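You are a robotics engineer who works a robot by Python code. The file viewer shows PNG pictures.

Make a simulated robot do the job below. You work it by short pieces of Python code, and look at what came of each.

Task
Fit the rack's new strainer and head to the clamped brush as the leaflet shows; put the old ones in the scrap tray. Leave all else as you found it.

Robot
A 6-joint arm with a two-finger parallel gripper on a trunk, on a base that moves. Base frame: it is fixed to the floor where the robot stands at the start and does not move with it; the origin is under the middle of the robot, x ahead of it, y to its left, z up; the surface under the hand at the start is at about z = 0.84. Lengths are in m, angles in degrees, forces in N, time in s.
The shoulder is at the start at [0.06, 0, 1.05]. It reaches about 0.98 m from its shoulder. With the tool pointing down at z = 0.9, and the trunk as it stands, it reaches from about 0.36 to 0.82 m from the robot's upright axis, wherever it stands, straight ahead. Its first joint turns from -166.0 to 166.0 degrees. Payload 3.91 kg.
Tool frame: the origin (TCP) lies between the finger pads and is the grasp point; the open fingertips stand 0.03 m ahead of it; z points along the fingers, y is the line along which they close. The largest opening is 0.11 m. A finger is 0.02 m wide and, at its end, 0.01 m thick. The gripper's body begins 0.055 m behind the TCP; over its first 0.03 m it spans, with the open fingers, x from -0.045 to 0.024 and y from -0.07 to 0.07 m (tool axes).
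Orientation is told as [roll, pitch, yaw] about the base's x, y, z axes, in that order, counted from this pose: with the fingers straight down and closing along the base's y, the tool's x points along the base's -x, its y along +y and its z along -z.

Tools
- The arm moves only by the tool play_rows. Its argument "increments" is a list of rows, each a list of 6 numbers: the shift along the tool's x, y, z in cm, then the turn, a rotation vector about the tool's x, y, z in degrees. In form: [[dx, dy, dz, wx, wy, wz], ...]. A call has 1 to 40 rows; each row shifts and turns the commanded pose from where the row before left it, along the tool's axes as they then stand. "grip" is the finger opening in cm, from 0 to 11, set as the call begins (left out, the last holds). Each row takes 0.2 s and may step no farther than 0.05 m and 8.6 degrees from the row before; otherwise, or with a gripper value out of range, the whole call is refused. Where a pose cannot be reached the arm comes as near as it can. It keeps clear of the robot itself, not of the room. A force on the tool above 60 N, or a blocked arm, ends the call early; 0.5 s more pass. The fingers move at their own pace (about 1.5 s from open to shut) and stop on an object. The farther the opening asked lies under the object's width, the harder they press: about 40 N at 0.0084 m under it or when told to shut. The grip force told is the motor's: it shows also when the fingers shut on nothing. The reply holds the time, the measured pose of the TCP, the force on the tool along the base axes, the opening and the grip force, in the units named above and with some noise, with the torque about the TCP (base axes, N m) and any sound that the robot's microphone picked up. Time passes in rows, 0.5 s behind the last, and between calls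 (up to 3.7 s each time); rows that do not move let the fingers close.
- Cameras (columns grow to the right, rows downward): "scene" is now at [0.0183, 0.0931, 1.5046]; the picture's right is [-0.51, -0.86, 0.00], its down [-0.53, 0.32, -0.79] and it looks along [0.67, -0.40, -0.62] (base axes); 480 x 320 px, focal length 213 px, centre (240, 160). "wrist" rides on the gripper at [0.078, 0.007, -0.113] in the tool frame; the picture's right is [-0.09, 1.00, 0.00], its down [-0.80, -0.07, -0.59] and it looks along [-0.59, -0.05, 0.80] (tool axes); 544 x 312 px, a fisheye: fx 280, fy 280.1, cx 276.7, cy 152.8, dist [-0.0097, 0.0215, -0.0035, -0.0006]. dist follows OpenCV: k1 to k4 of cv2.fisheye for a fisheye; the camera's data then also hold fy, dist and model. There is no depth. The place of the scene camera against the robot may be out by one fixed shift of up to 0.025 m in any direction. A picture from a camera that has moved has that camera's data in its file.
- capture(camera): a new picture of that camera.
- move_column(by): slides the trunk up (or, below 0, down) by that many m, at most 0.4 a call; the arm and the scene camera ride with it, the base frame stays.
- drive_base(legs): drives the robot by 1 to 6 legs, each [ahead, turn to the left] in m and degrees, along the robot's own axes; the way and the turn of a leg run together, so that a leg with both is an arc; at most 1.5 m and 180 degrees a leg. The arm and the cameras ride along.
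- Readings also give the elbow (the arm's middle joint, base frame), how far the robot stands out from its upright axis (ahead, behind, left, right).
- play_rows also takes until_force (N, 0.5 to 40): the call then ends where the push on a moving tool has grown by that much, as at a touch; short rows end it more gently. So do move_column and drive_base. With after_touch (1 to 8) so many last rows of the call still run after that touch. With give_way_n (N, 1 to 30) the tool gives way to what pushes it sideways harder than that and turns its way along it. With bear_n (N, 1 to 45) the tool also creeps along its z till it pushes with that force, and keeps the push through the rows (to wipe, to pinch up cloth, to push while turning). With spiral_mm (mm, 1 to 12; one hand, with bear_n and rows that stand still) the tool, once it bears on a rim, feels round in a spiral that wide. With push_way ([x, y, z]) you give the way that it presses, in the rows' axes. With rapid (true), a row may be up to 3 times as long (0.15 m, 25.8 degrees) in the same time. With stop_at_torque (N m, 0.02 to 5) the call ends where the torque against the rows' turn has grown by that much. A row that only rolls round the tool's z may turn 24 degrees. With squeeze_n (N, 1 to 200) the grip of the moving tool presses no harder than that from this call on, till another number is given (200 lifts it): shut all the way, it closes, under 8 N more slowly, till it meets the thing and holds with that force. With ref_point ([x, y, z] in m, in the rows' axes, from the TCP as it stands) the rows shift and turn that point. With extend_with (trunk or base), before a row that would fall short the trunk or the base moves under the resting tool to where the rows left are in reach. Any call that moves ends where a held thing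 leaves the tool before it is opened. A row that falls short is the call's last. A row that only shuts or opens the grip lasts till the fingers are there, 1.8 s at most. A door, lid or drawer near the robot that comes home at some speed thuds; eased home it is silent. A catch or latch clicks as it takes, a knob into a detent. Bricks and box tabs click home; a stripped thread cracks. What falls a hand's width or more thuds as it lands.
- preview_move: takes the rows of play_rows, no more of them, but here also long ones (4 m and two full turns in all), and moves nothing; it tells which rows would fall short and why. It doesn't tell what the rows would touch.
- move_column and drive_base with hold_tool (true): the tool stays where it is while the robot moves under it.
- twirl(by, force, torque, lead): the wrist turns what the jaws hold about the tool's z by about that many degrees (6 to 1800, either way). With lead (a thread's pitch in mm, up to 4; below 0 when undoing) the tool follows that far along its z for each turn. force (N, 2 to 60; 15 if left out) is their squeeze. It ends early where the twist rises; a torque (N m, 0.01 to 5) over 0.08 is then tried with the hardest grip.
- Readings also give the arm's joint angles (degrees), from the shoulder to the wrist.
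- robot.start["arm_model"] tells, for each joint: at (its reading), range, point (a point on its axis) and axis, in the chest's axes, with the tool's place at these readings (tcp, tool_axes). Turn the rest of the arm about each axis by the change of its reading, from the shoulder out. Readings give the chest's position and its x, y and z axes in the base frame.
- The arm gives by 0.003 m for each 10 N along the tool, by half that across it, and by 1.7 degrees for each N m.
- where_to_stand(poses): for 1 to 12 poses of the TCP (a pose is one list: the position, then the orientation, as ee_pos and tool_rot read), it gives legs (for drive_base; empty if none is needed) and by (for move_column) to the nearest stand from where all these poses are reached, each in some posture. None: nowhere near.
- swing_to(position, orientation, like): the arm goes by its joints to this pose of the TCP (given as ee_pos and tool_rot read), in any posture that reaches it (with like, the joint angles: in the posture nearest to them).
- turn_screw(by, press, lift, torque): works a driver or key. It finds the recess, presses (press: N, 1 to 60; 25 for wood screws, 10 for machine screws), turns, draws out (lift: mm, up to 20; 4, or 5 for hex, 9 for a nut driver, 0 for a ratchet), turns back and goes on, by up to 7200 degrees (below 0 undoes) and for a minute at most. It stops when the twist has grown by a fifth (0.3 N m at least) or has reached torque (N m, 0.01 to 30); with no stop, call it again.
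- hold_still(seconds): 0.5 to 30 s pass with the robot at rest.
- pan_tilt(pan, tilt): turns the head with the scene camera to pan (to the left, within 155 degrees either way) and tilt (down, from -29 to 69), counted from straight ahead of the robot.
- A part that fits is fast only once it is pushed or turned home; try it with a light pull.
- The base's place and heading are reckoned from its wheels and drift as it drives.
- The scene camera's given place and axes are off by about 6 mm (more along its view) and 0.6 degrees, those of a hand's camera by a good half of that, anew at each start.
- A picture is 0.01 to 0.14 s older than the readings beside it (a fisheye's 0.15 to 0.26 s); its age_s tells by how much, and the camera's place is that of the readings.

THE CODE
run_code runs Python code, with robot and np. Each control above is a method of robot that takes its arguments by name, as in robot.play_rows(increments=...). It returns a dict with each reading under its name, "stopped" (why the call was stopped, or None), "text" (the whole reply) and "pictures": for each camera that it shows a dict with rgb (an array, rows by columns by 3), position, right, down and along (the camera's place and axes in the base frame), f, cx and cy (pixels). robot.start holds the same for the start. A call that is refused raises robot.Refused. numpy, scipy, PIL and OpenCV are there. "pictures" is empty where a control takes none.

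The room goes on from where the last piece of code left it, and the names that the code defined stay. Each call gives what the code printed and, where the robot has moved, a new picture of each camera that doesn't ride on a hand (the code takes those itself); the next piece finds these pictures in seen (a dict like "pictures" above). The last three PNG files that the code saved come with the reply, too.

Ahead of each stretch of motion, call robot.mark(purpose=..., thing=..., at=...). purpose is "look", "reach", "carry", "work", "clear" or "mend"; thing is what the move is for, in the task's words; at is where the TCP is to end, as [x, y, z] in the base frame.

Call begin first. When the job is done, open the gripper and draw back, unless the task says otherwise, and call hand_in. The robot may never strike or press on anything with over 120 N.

Request:
begin()

```text
The code runs in /workdir/runs/start0.
t: 0.0
ee_pos: [0.3273, -0.3493, 1.0976]
tool_rot: [0.0, 0.0, 0.0]
wrist_force: [-0.4, -0.3, -0.9]
torque: [0.02, 0.0, 0.0]
gripper_width: 0.11
grip_force: 0.0
joint angles: [52.6, 8.1, 0.0, 109.5, 0.0, 62.5, -52.6]
elbow: [0.1173, -0.0743, 1.4418]
trunk travel left (down, up): [-0.475, 0.135]
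robot x, y, heading: [0.0022, -0.0, -0.1]
stands out: [0.382, 0.26, 0.263, 0.419]
chest position: [-0.0003, -0.0007, 1.051]
chest axes: [[1.0, 0.0, 0.0], [0.0, 1.0, 0.0], [0.0, 0.0, 1.0]]
head pan, tilt: [-31.0, 38.1]
at 0 s; pictures: scene
```

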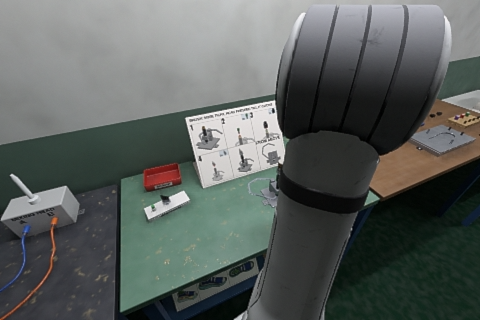

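```python
from PIL import Image
import json
def save(p,name,scale=1,box=None):
    im=Image.fromarray(p['rgb'].astype('uint8'))
    if box: im=im.crop(box)
    if scale!=1: im=im.resize((int(im.width*scale),int(im.height*scale)),Image.LANCZOS)
    im.save(name)
print({k:v for k,v in robot.start.items() if k not in('pictures','text')})
r=robot.capture(camera='wrist'); print(r['text'])
w0=r['pictures']['wrist']; print({k:v for k,v in w0.items() if k!='rgb'})
r=robot.capture(camera='scene'); s0=r['pictures']['scene']; print({k:v for k,v in s0.items() if k!='rgb'})
save(w0,'w.png',2.5); save(s0,'s.png',6,(130,85,310,235))
```

```text
{'stopped': None, 't': 0.0, 'ee_pos': [0.3273, -0.3493, 1.0976], 'tool_rot': [0.0, 0.0, 0.0], 'wrist_force': [-0.4, -0.3, -0.9], 'torque': [0.02, 0.0, 0.0], 'gripper_width': 0.11, 'grip_force': 0.0, 'joint angles': [52.6, 8.1, 0.0, 109.5, 0.0, 62.5, -52.6], 'elbow': [0.1173, -0.0743, 1.4418], 'trunk travel left (down, up)': [-0.475, 0.135], 'robot x, y, heading': [0.0022, -0.0, -0.1], 'stands out': [0.382, 0.26, 0.263, 0.419], 'chest position': [-0.0003, -0.0007, 1.051], 'chest axes': [[1.0, 0.0, 0.0], [0.0, 1.0, 0.0], [0.0, 0.0, 1.0]], 'head pan, tilt': [-31.0, 38.1], 'arm_model': {'at': [52.59, 8.06, 0.0, 109.47, 0.0, 62.46, -52.59], 'range': [[-164.0, 164.0], [-84.0, 118.0], [0.0, 0.0], [2.0, 147.0], [-164.0, 164.0], [-115.0, 115.0], [-172.0, 172.0]], 'point': [[0.06, 0.0, -0.1598], [0.06, 0.0, 0.0002], [0.0702, -0.0134, 0.119], [0.1168, -0.0743, 0.3909], [0.1912, -0.1715, 0.3697], [0.3267, -0.3487, 0.2534], [0.3267, -0.3487, 0.1834]], 'axis': [[0.0, 0.0, -1.0], [0.7943, 0.6076, 0.0], [0.0, 0.0, 0.0], [0.7943, 0.6076, 0.0], [0.5388, -0.7043, -0.4622], [0.7943, 0.6076, 0.0], [0.0, -0.0001, -1.0]], 'slides': [False, False, False, False, False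, False, False], 'tcp': [0.3267, -0.3488, 0.0484], 'tool_axes': [[-1.0, 0.0, 0.0], [0.0, 1.0, -0.0001], [0.0, -0.0001, -1.0]]}}
taken
{'position': array([ 0.2488, -0.3418,  1.2113]), 'right': array([8.86e-02, 9.96e-01, 9.00e-04]), 'down': array([ 0.8012, -0.0719,  0.5941]), 'along': array([ 0.5918, -0.0518, -0.8044]), 'f': 280.0, 'cx': 276.7, 'cy': 152.8, 'fy': 280.1, 'dist': array([-0.0097,  0.0215, -0.0035, -0.0006]), 'model': 'fisheye', 'age_s': 0.201}
{'position': array([0.0183, 0.0931, 1.5046]), 'right': array([-0.5145, -0.8575,  0.    ]), 'down': array([-0.5297,  0.3178, -0.7864]), 'along': array([ 0.6743, -0.4046, -0.6177]), 'f': 212.6, 'cx': 240.0, 'cy': 160.0, 'age_s': 0.102}
at 0 s; pictures: w.png, s.png
```

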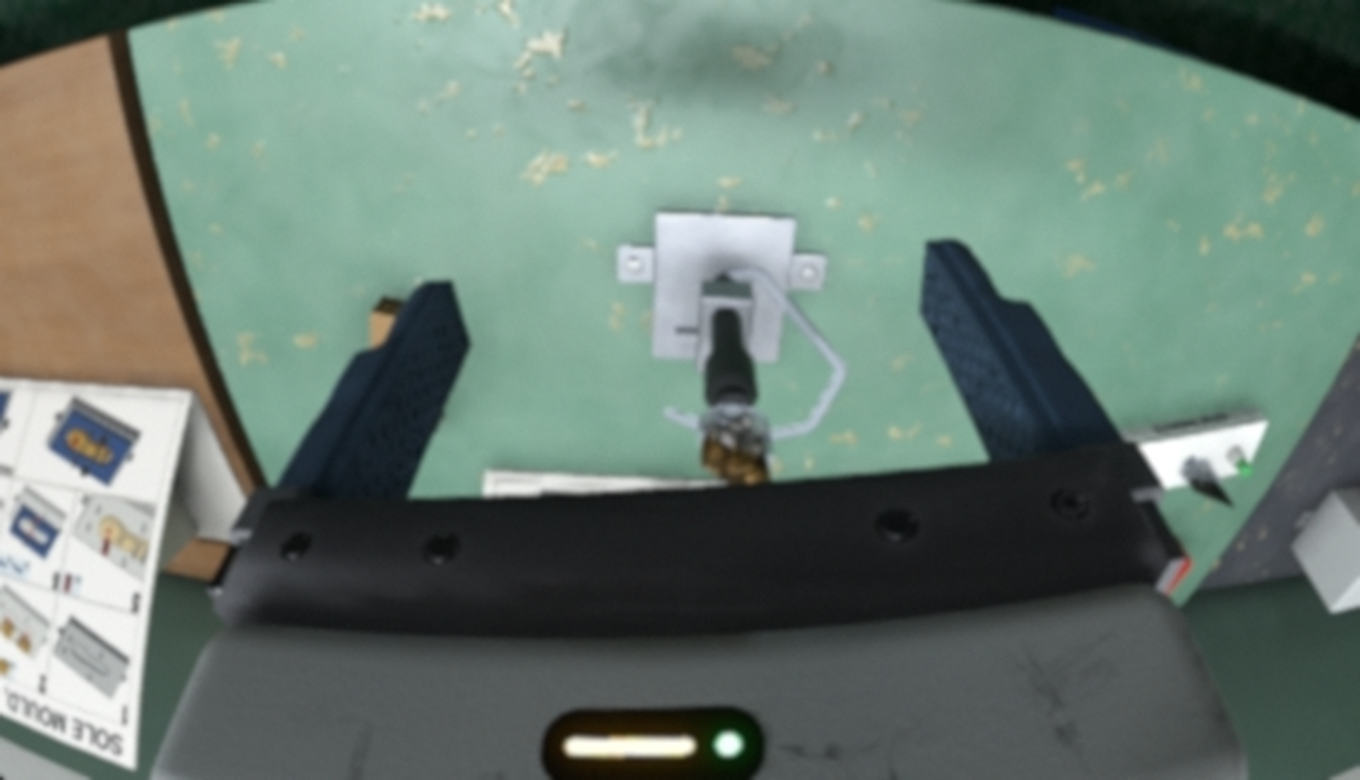

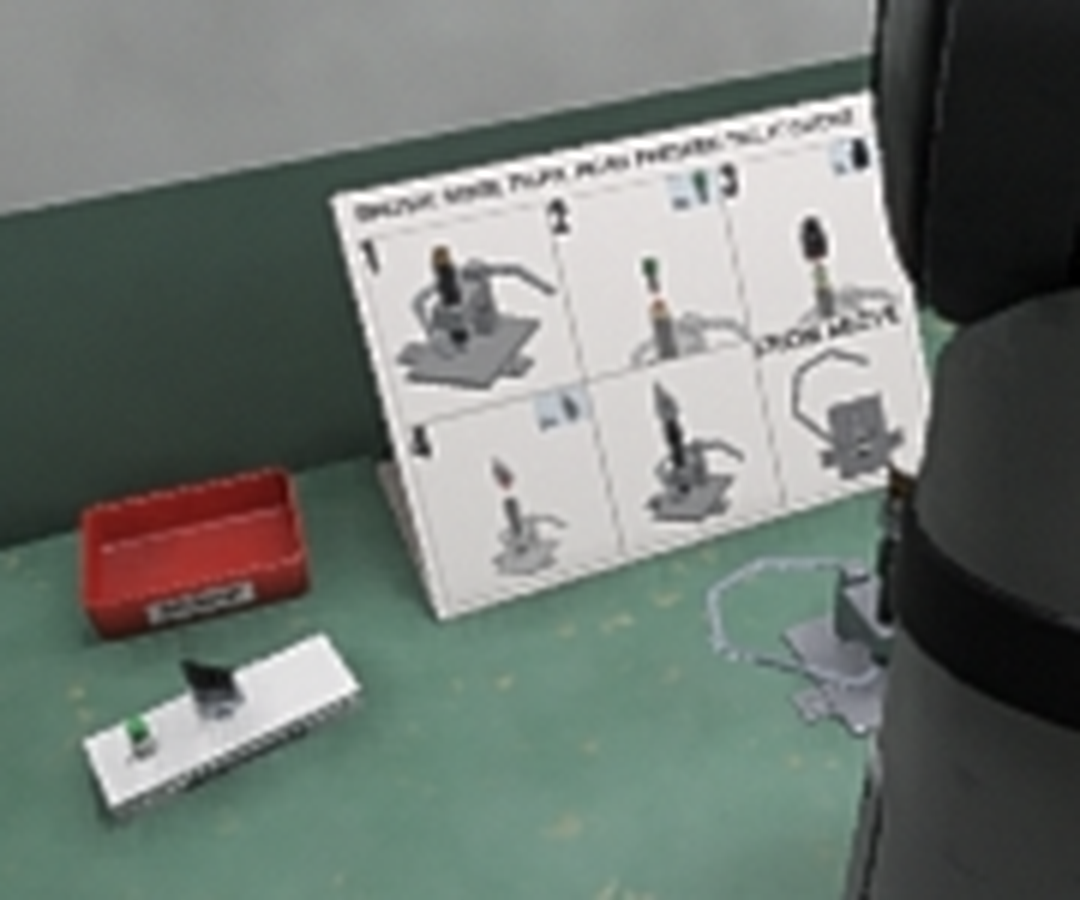

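```python
import cv2
from scipy.spatial.transform import Rotation as Rot
def ray(p,u,v):
    if p.get('model')=='fisheye':
        K=np.array([[p['f'],0,p['cx']],[0,p['fy'],p['cy']],[0,0,1.]])
        x,y=cv2.fisheye.undistortPoints(np.array([[[u,v]]],float),K,np.array(p['dist'],float))[0,0]
    else:
        x,y=(u-p['cx'])/p['f'],(v-p['cy'])/p['f']
    d=x*np.array(p['right'])+y*np.array(p['down'])+np.array(p['along'])
    return np.array(p['position']),d/np.linalg.norm(d)
def onz(p,u,v,z):
    o,d=ray(p,u,v); return o+d*(z-o[2])/d[2]
def proj(p,P):
    P=np.atleast_2d(np.array(P,float))-p['position']
    c=np.stack([P@p['right'],P@p['down'],P@p['along']],-1)
    if p.get('model')=='fisheye':
        r=np.hypot(c[:,0],c[:,1]); th=np.arctan2(r,c[:,2]); k=p['dist']
        td=th*(1+k[0]*th**2+k[1]*th**4+k[2]*th**6+k[3]*th**8)
        return np.stack([p['cx']+p['f']*td*c[:,0]/r,p['cy']+p['fy']*td*c[:,1]/r],-1)
    return np.stack([p['cx']+p['f']*c[:,0]/c[:,2],p['cy']+p['f']*c[:,1]/c[:,2]],-1)
def tri(*obs):
    A=np.zeros((3,3));b=np.zeros(3);R=[]
    for p,u,v in obs:
        o,d=ray(p,u,v);M=np.eye(3)-np.outer(d,d);A+=M;b+=M@o;R.append((M,o))
    X=np.linalg.solve(A,b)
    return X,[float(np.linalg.norm(M@(X-o))) for M,o in R]
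def cap(cam,n=6):
    ps=[robot.capture(camera=cam)['pictures'][cam] for i in range(n)]
    p=dict(ps[-1]); p['rgb']=np.mean([q['rgb'].astype(float) for q in ps],0)
    for k in('position','right','down','along'): p[k]=np.mean([q[k] for q in ps],0)
    return p
np.set_printoptions(precision=4,suppress=True)
s0=cap('scene',10); w0=cap('wrist',10)
S=lambda x,y:(130+x/6-.5,85+y/6-.5)
W=lambda x,y:(x/2.5-.5,y/2.5-.5)
for n,(x,y),z in [('leafBL',(440,620),.84),('leafB2',(885,490),.84),('trayFL',(100,640),.84),('trayFR',(312,592),.84),('rack1',(85,742),.855),('rack2',(113,808),.855),('rack3',(360,685),.855),('rack4',(323,633),.855),('str',(140,750),.855),('head',(220,705),.855),('ear',(815,700),.845)]:
    print(n,onz(s0,*S(x,y),z))
for n,(x,y),z in [('plate1',(657,213),.845),('plate2',(795,220),.845),('plate3',(779,358),.845),('plate4',(653,356),.845),('ear',(808,271),.845),('ear2',(635,264),.845),('leafBR',(485,472),.84),('block',(385,305),.84),('rack2',(1267,420),.855),('str',(1236,456),.855),('head',(1197,468),.855),('edge',(600,-3),.84)]:
    print(n,onz(w0,*W(x,y),z))
print(tri((s0,*S(815,700)),(w0,*W(808,271))))
print(tri((s0,*S(113,808)),(w0,*W(1267,420))))
print(tri((s0,*S(893,468)),(w0,*W(765,480))))
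save(s0,'s.png',10,(180,95,295,195)); save(w0,'w.png',8,(235,70,350,205))
```

```text
leafBL [ 0.6591 -0.1034  0.84  ]
leafB2 [ 0.6091 -0.472   0.84  ]
trayFL [0.7652 0.1116 0.84  ]
trayFR [ 0.7346 -0.0335  0.84  ]
rack1 [0.661  0.1388 0.855 ]
rack2 [0.5997 0.1347 0.855 ]
rack3 [ 0.6162 -0.0291  0.855 ]
rack4 [ 0.6751 -0.0239  0.855 ]
str [0.6364 0.1101 0.855 ]
head [0.6471 0.0561 0.855 ]
ear [ 0.4556 -0.2883  0.845 ]
plate1 [ 0.3981 -0.375   0.845 ]
plate2 [ 0.4088 -0.2975  0.845 ]
plate3 [ 0.5033 -0.309   0.845 ]
plate4 [ 0.4947 -0.3887  0.845 ]
ear [ 0.4422 -0.2904  0.845 ]
ear2 [ 0.429  -0.3915  0.845 ]
leafBR [ 0.5911 -0.53    0.84  ]
block [ 0.441  -0.5599  0.84  ]
rack2 [0.5951 0.1293 0.855 ]
str [0.6342 0.1095 0.855 ]
head [0.6416 0.0647 0.855 ]
edge [ 0.2746 -0.3912  0.84  ]
(array([ 0.4498, -0.2887,  0.8431]), [0.005930360891097737, 0.005930360891098009])
(array([0.6005, 0.1349, 0.8518]), [0.0015819550942864852, 0.0015819550942864215])
(array([ 0.4514, -0.3308,  1.0192]), [0.009095860080858048, 0.009095860080857948])
at 0 s; pictures: s.png, w.png
```

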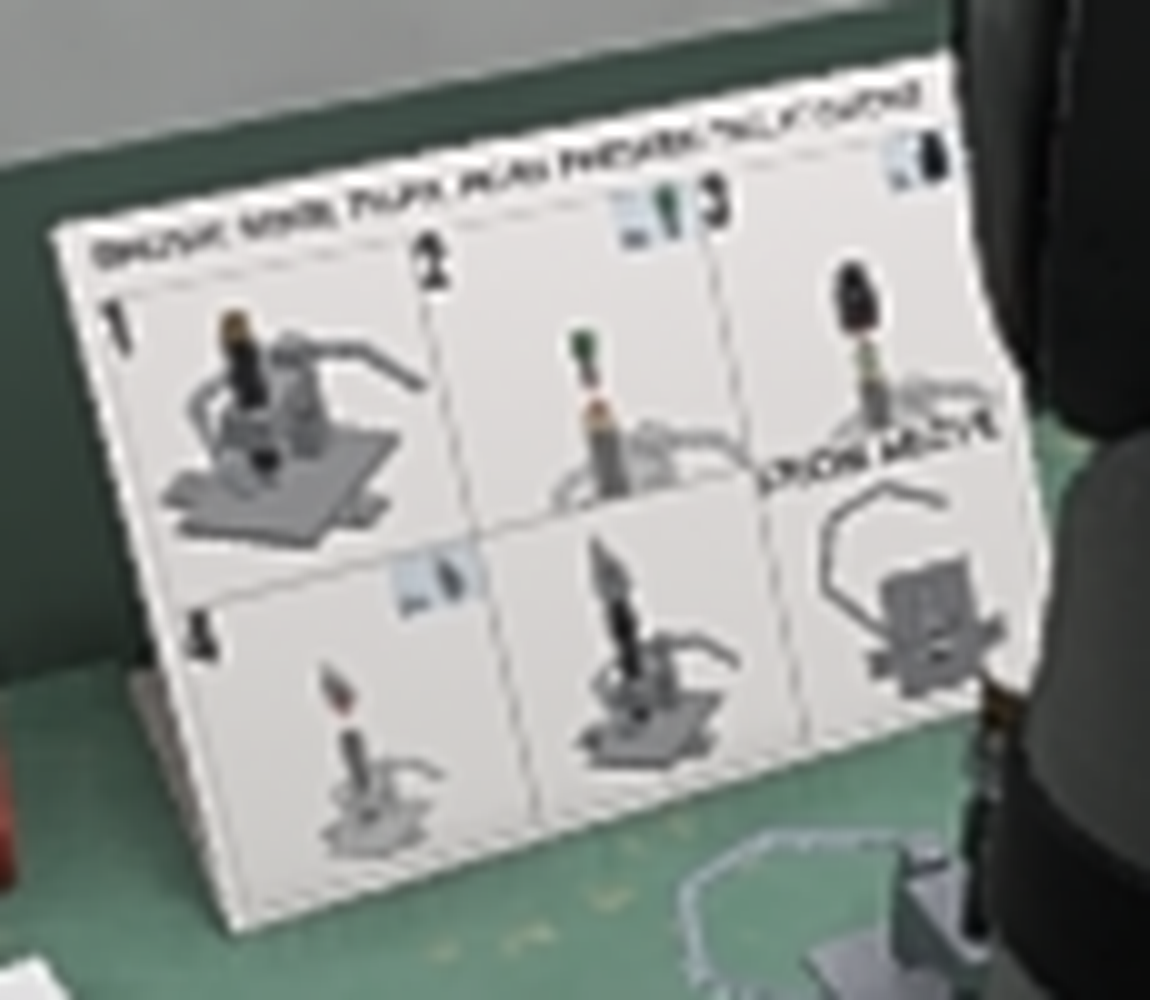

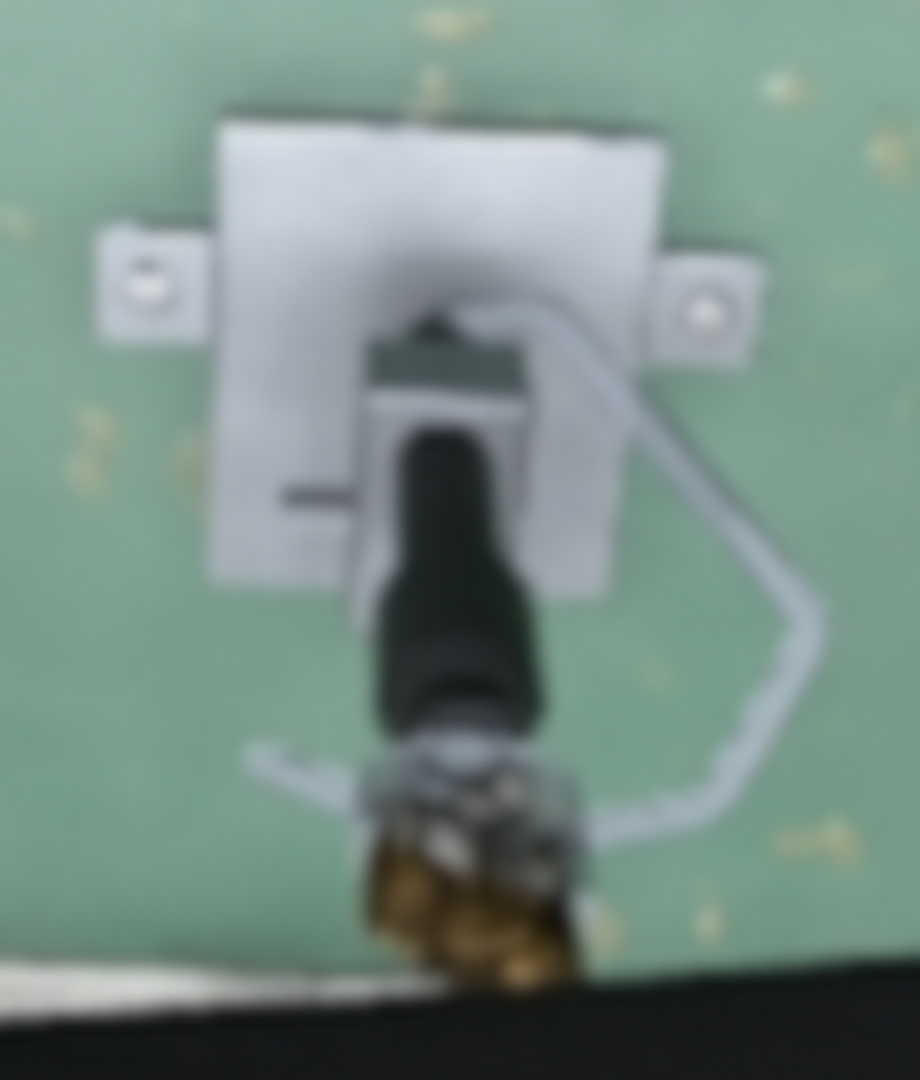

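```python
robot.mark(purpose='look',thing='leaflet',at=[0.3273,-0.3493,1.0976])
r=robot.pan_tilt(pan=12,tilt=22); print(r['text'])
s1=cap('scene',10); print({k:v for k,v in s1.items() if k!='rgb'})
save(s1,'s_full.png',2); save(s1,'s.png',7,(310,170,480,320))
```

```text
t: 1.5
ee_pos: [0.3273, -0.3493, 1.0976]
tool_rot: [0.0, 0.0, 0.0]
wrist_force: [-0.1, 0.3, 0.0]
torque: [0.01, -0.01, -0.02]
gripper_width: 0.11
grip_force: 0.1
joint angles: [52.6, 8.1, 0.0, 109.5, 0.0, 62.5, -52.6]
elbow: [0.1173, -0.0743, 1.4418]
trunk travel left (down, up): [-0.475, 0.135]
robot x, y, heading: [0.0022, -0.0, -0.1]
stands out: [0.382, 0.26, 0.263, 0.419]
chest position: [-0.0003, -0.0007, 1.051]
chest axes: [[1.0, 0.0, 0.0], [0.0, 1.0, 0.0], [0.0, 0.0, 1.0]]
head pan, tilt: [12.1, 21.9]
{'position': array([0.0423, 0.1754, 1.5377]), 'right': array([ 0.2093, -0.9778,  0.    ]), 'down': array([-0.3651, -0.0781, -0.9277]), 'along': array([ 0.9071,  0.1942, -0.3734]), 'f': 212.6, 'cx': 240.0, 'cy': 160.0, 'age_s': 0.095}
at 2 s; pictures: scene, s_full.png, s.png
```

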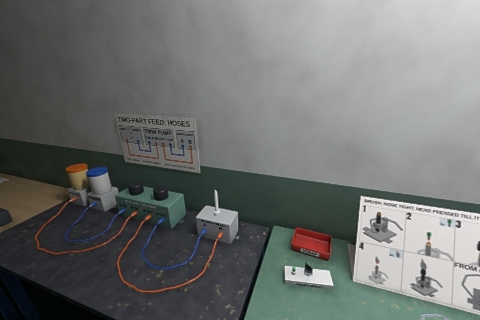

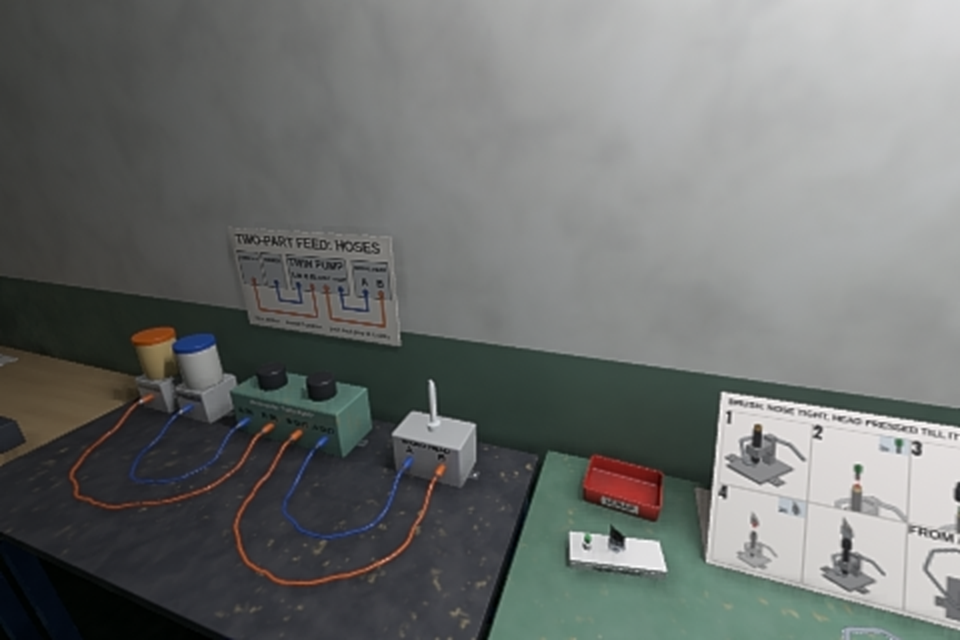

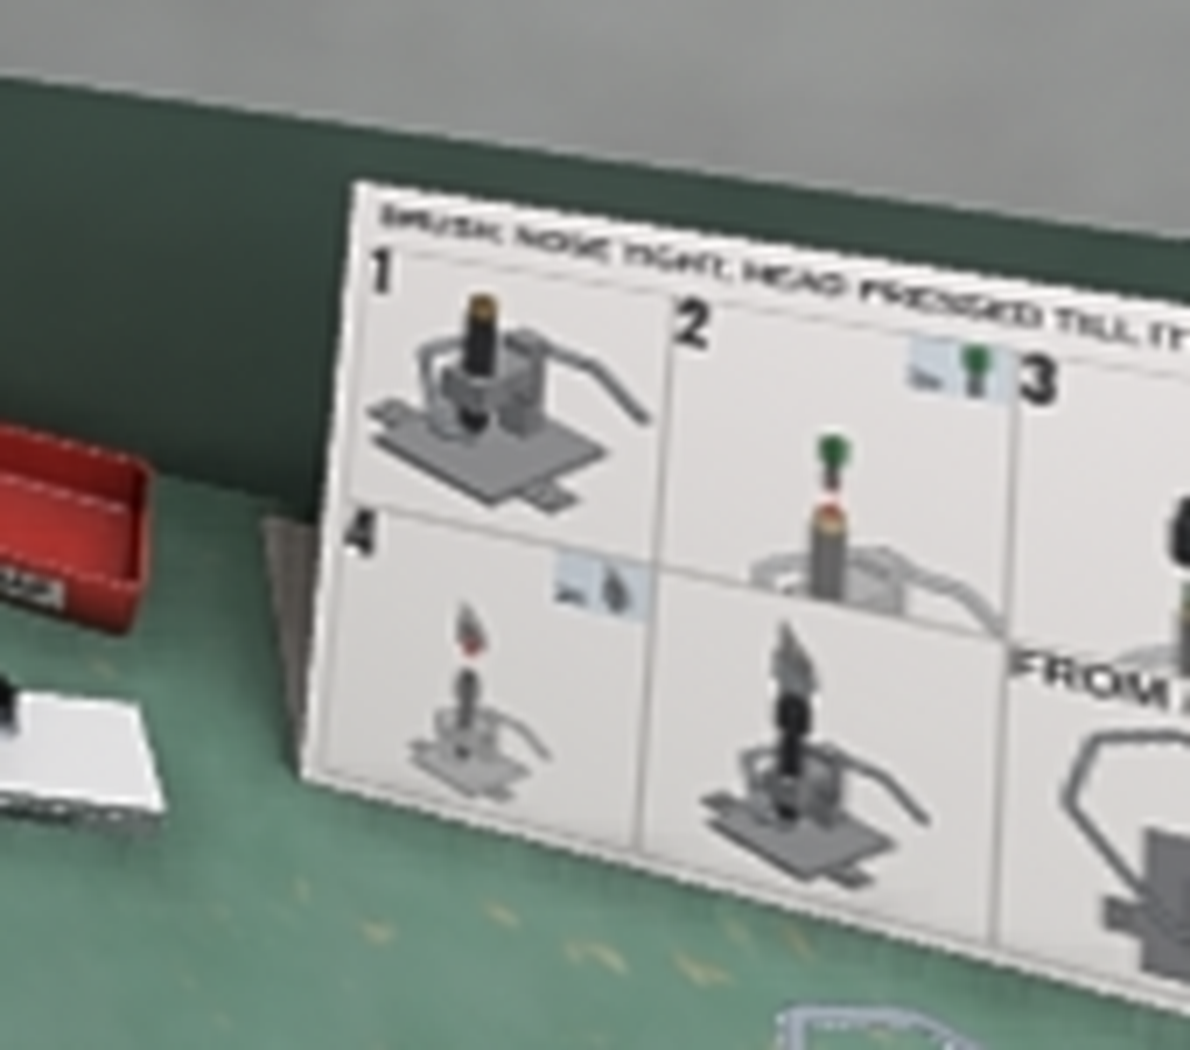

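```python
robot.mark(purpose='look',thing='clamped brush and leaflet',at=[0.3273,-0.3493,1.0976])
r=robot.pan_tilt(pan=3,tilt=42)
s2=cap('scene',10); print({k:v for k,v in s2.items() if k!='rgb'})
save(s2,'s.png',7,(310,90,480,260)); save(s2,'s_b.png',10,(240,125,330,215))
```

```text
{'position': array([0.0299, 0.1557, 1.4974]), 'right': array([ 0.054 , -0.9985,  0.    ]), 'down': array([-0.6678, -0.0361, -0.7435]), 'along': array([ 0.7424,  0.0402, -0.6688]), 'f': 212.6, 'cx': 240.0, 'cy': 160.0, 'age_s': 0.119}
at 3 s; pictures: scene, s.png, s_b.png
```

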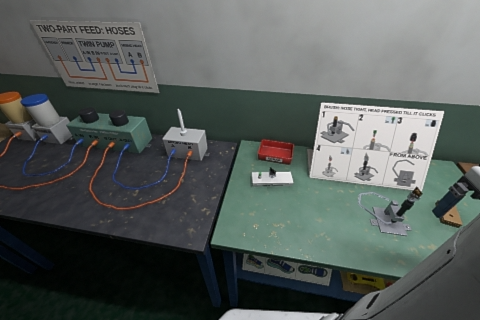

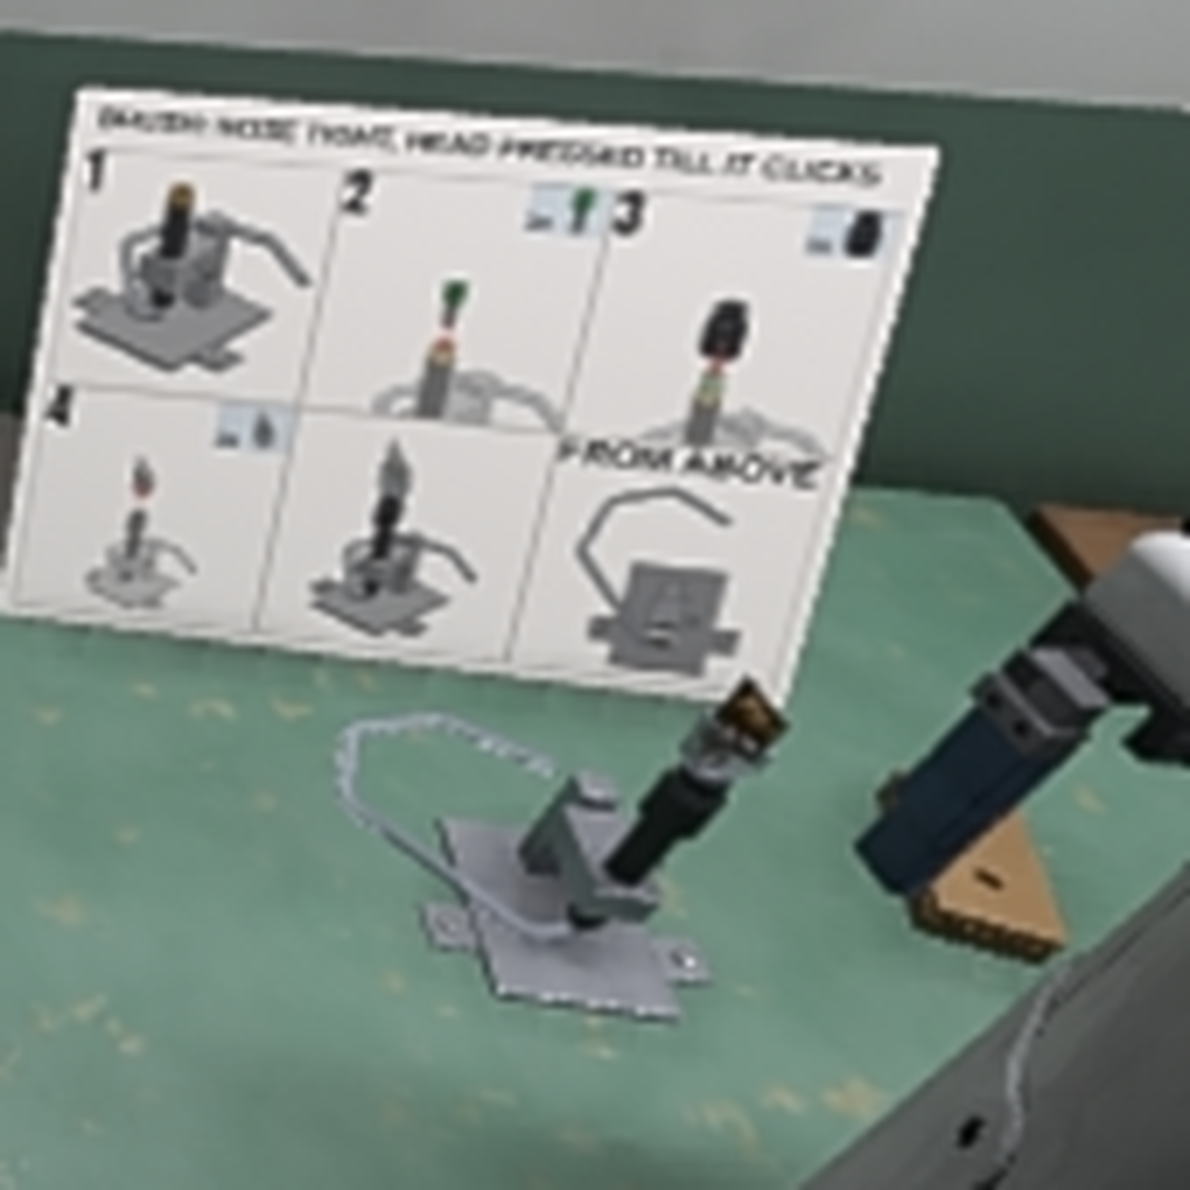

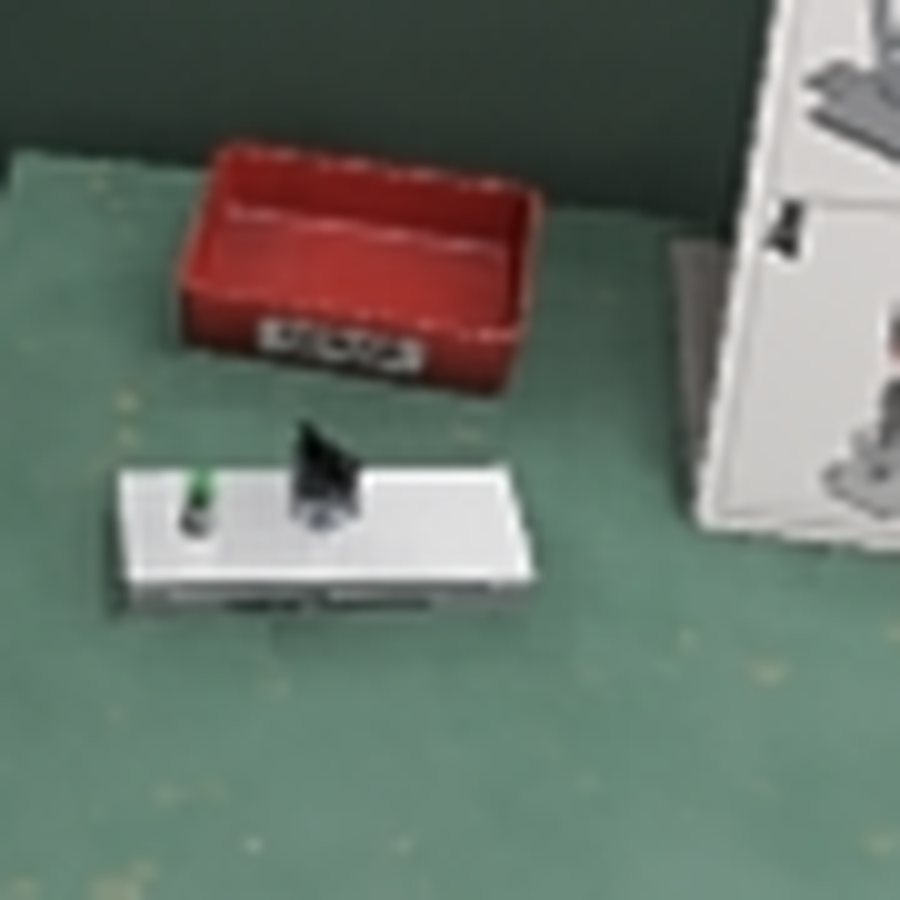

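```python
from PIL import ImageDraw
def zoom(p,name,box,sc,pts=None,gamma=1.0,step=10,lines=None):
    a=(255*(np.clip(p['rgb'],0,255)/255.)**gamma).astype('uint8')
    im=Image.fromarray(a).crop(box); im=im.resize((im.width*sc,im.height*sc),Image.BICUBIC)
    d=ImageDraw.Draw(im)
    X=lambda u:(u-box[0]+.5)*sc; Y=lambda v:(v-box[1]+.5)*sc
    for u in range(-(-box[0]//step)*step,box[2],step):
        d.line([(X(u),0),(X(u),8)],fill=(255,255,0)); d.text((X(u)+2,8),str(u),fill=(255,255,0))
    for v in range(-(-box[1]//step)*step,box[3],step):
        d.line([(0,Y(v)),(8,Y(v))],fill=(255,255,0)); d.text((10,Y(v)-5),str(v),fill=(255,255,0))
    if pts is not None:
        for u,v in proj(p,pts): d.ellipse([X(u)-2,Y(v)-2,X(u)+2,Y(v)+2],fill=(255,0,0))
    if lines is not None:
        for L in lines:
            d.line([(X(u),Y(v)) for u,v in proj(p,L)],fill=(255,0,0))
    im.save(name)
zoom(s2,'a.png',(365,175,470,245),12,gamma=0.7)
zoom(w0,'b.png',(240,75,340,200),9,gamma=0.6)
zoom(s2,'c.png',(345,145,435,195),14,gamma=1.0)
```

```text
at 3 s; pictures: a.png, b.png, c.png
```

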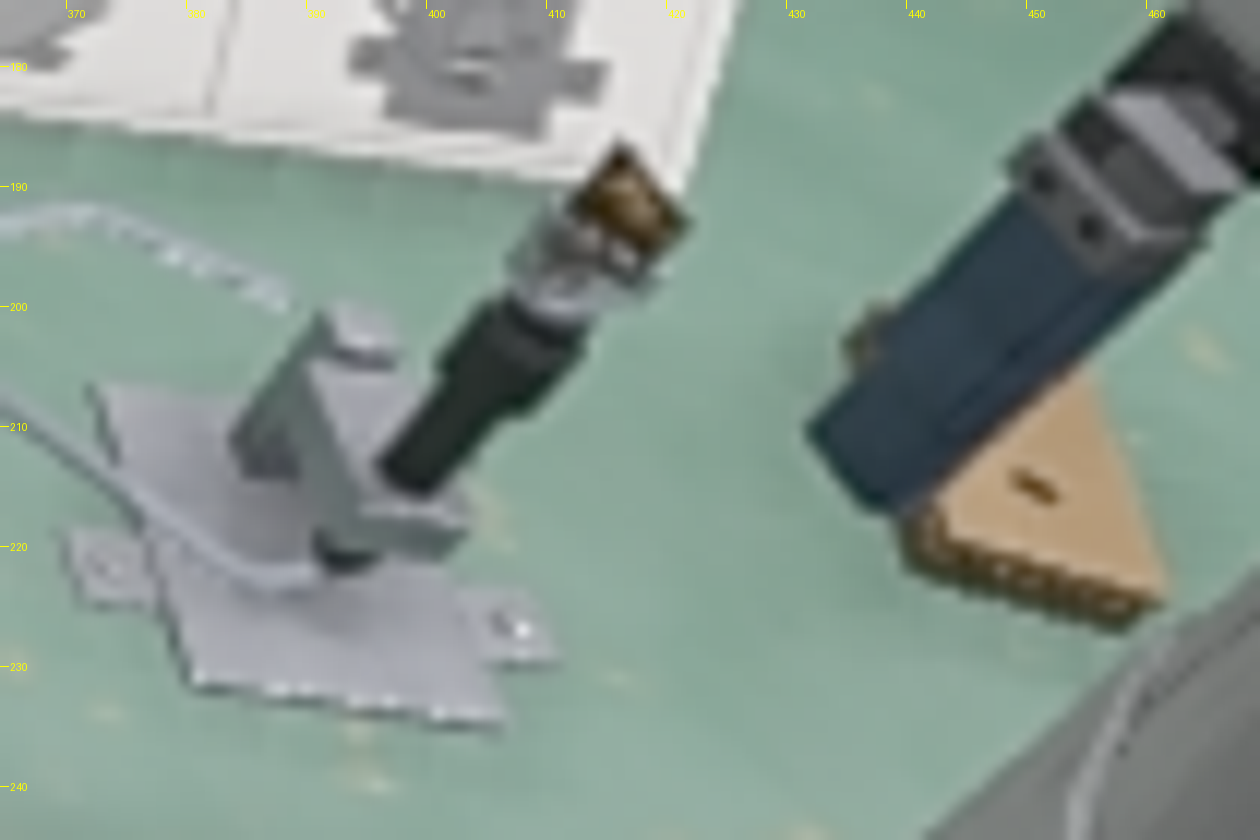

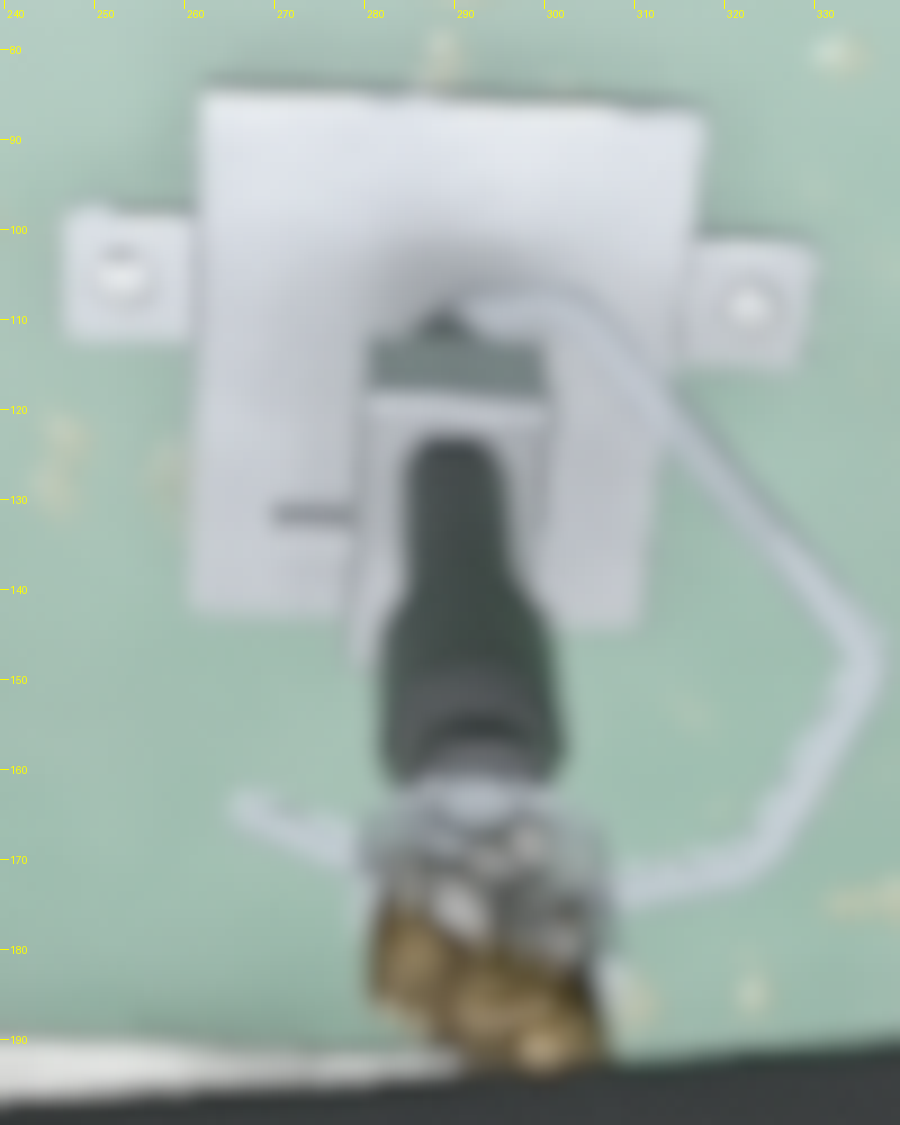

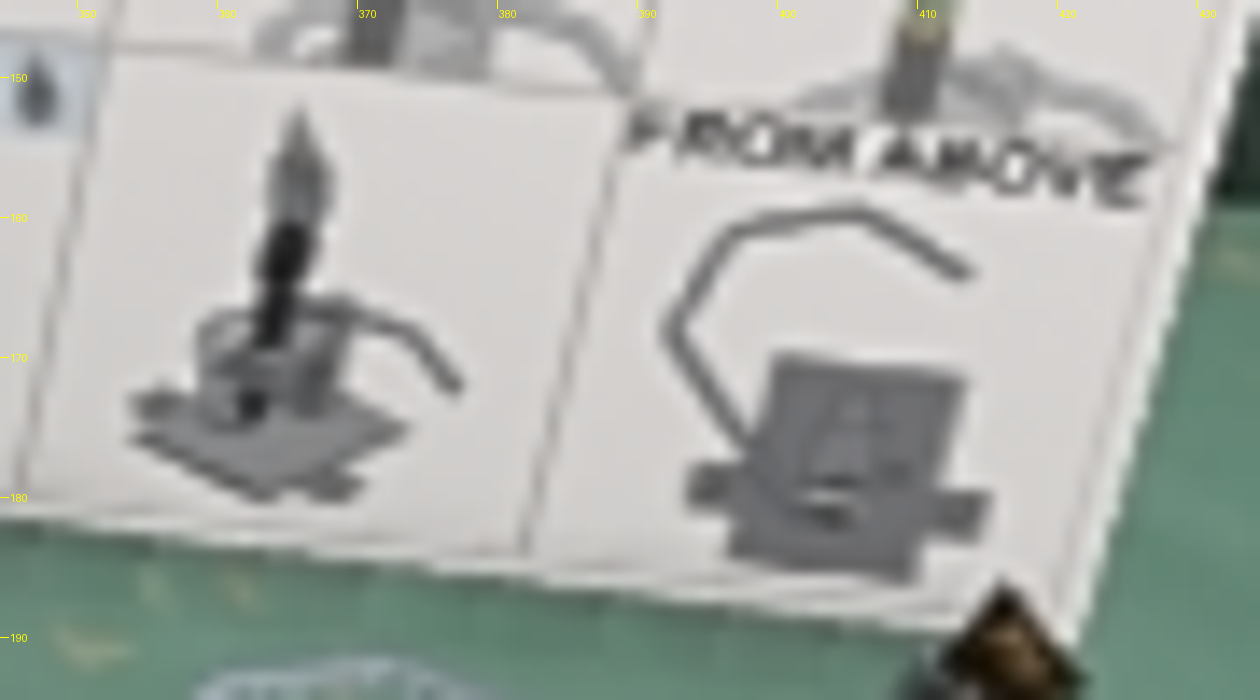

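```python
A=lambda x,y:(365+x/12-.5,175+y/12-.5)
B=lambda x,y:(240+x/9-.5,75+y/9-.5)
pairs={'earL':((108,568),(748,307)),'earR':((514,625),(121,277)),'pFL':((192,681),(706,113)),'pFR':((503,720),(200,90)),'pBL':((92,383),(640,633)),
'armFL':((362,516),(548,402)),'armFR':((468,527),(370,392)),'neck':((553,297),(468,800)),'tipR':((690,222),(372,990))}
for k,(a,b) in pairs.items():
    X,e=tri((s2,*A(*a)),(w0,*B(*b))); print(k,X,np.round(e[0],4), onz(s2,*A(*a),.844),onz(w0,*B(*b),.844))
# finger tip in scene
T=np.array([0.3273,-0.3493,1.0976])
for dx in(-.01,.01):
  for dy in(.055,.065):
    P=T+[dx,dy,-.03]; u,v=proj(s2,P)[0]; print(dx,dy,(u-365+.5)*12,(v-175+.5)*12, proj(w0,P)[0]*2.5,proj(w0,T+[dx,-dy,-.03])[0]*2.5)
ax=[[0.4356,-0.341,z] for z in np.arange(0.84,1.04,0.01)]
zoom(s2,'a.png',(365,175,470,245),12,gamma=0.7,pts=ax)
zoom(w0,'b.png',(240,75,340,200),9,gamma=0.6,pts=ax)
zoom(w0,'c.png',(100,70,480,220),3,gamma=0.6,step=20,pts=[T+[dx,dy,dz] for dx in(-.01,.01) for dy in(-.055,.055) for dz in(-.03,0,.03)])
```

```text
earL [ 0.4552 -0.288   0.8379] 0.0072 [ 0.4596 -0.2853  0.844 ] [ 0.4439 -0.2904  0.844 ]
earR [ 0.4381 -0.3914  0.8442] 0.0077 [ 0.4471 -0.3929  0.844 ] [ 0.4297 -0.3924  0.844 ]
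pFL [ 0.4173 -0.2947  0.8419] 0.0073 [ 0.4244 -0.294   0.844 ] [ 0.4085 -0.2967  0.844 ]
pFR [ 0.4074 -0.3741  0.8439] 0.0087 [ 0.4171 -0.3745  0.844 ] [ 0.3982 -0.3759  0.844 ]
pBL [ 0.5209 -0.3086  0.8381] 0.0071 [ 0.5253 -0.3069  0.844 ] [ 0.508  -0.3098  0.844 ]
armFL [ 0.439  -0.3257  0.8934] 0.0069 [ 0.4814 -0.3671  0.844 ] [ 0.4594 -0.3243  0.844 ]
armFR [ 0.4351 -0.3513  0.8948] 0.0076 [ 0.4793 -0.3963  0.844 ] [ 0.455  -0.3539  0.844 ]
neck [ 0.4531 -0.3422  0.9696] 0.0082 [ 0.5669 -0.4665  0.844 ] [ 0.5433 -0.3426  0.844 ]
tipR [ 0.4515 -0.3551  1.0037] 0.0073 [ 0.6006 -0.5277  0.844 ] [ 0.5899 -0.3643  0.844 ]
-0.01 0.055 962.6970569639907 586.3803807874465 [921.6757 235.5493] [456.0988 273.1702]
-0.01 0.065 907.9262214568389 583.8413929559056 [961.4857 234.195 ] [418.959  277.9131]
0.01 0.055 894.9247418876378 495.2101124576461 [915.4377 309.279 ] [476.2601 342.584 ]
0.01 0.065 841.8417022507097 492.82042768326346 [953.1563 307.149 ] [440.6904 345.9689]
at 3 s; pictures: a.png, b.png, c.png
```

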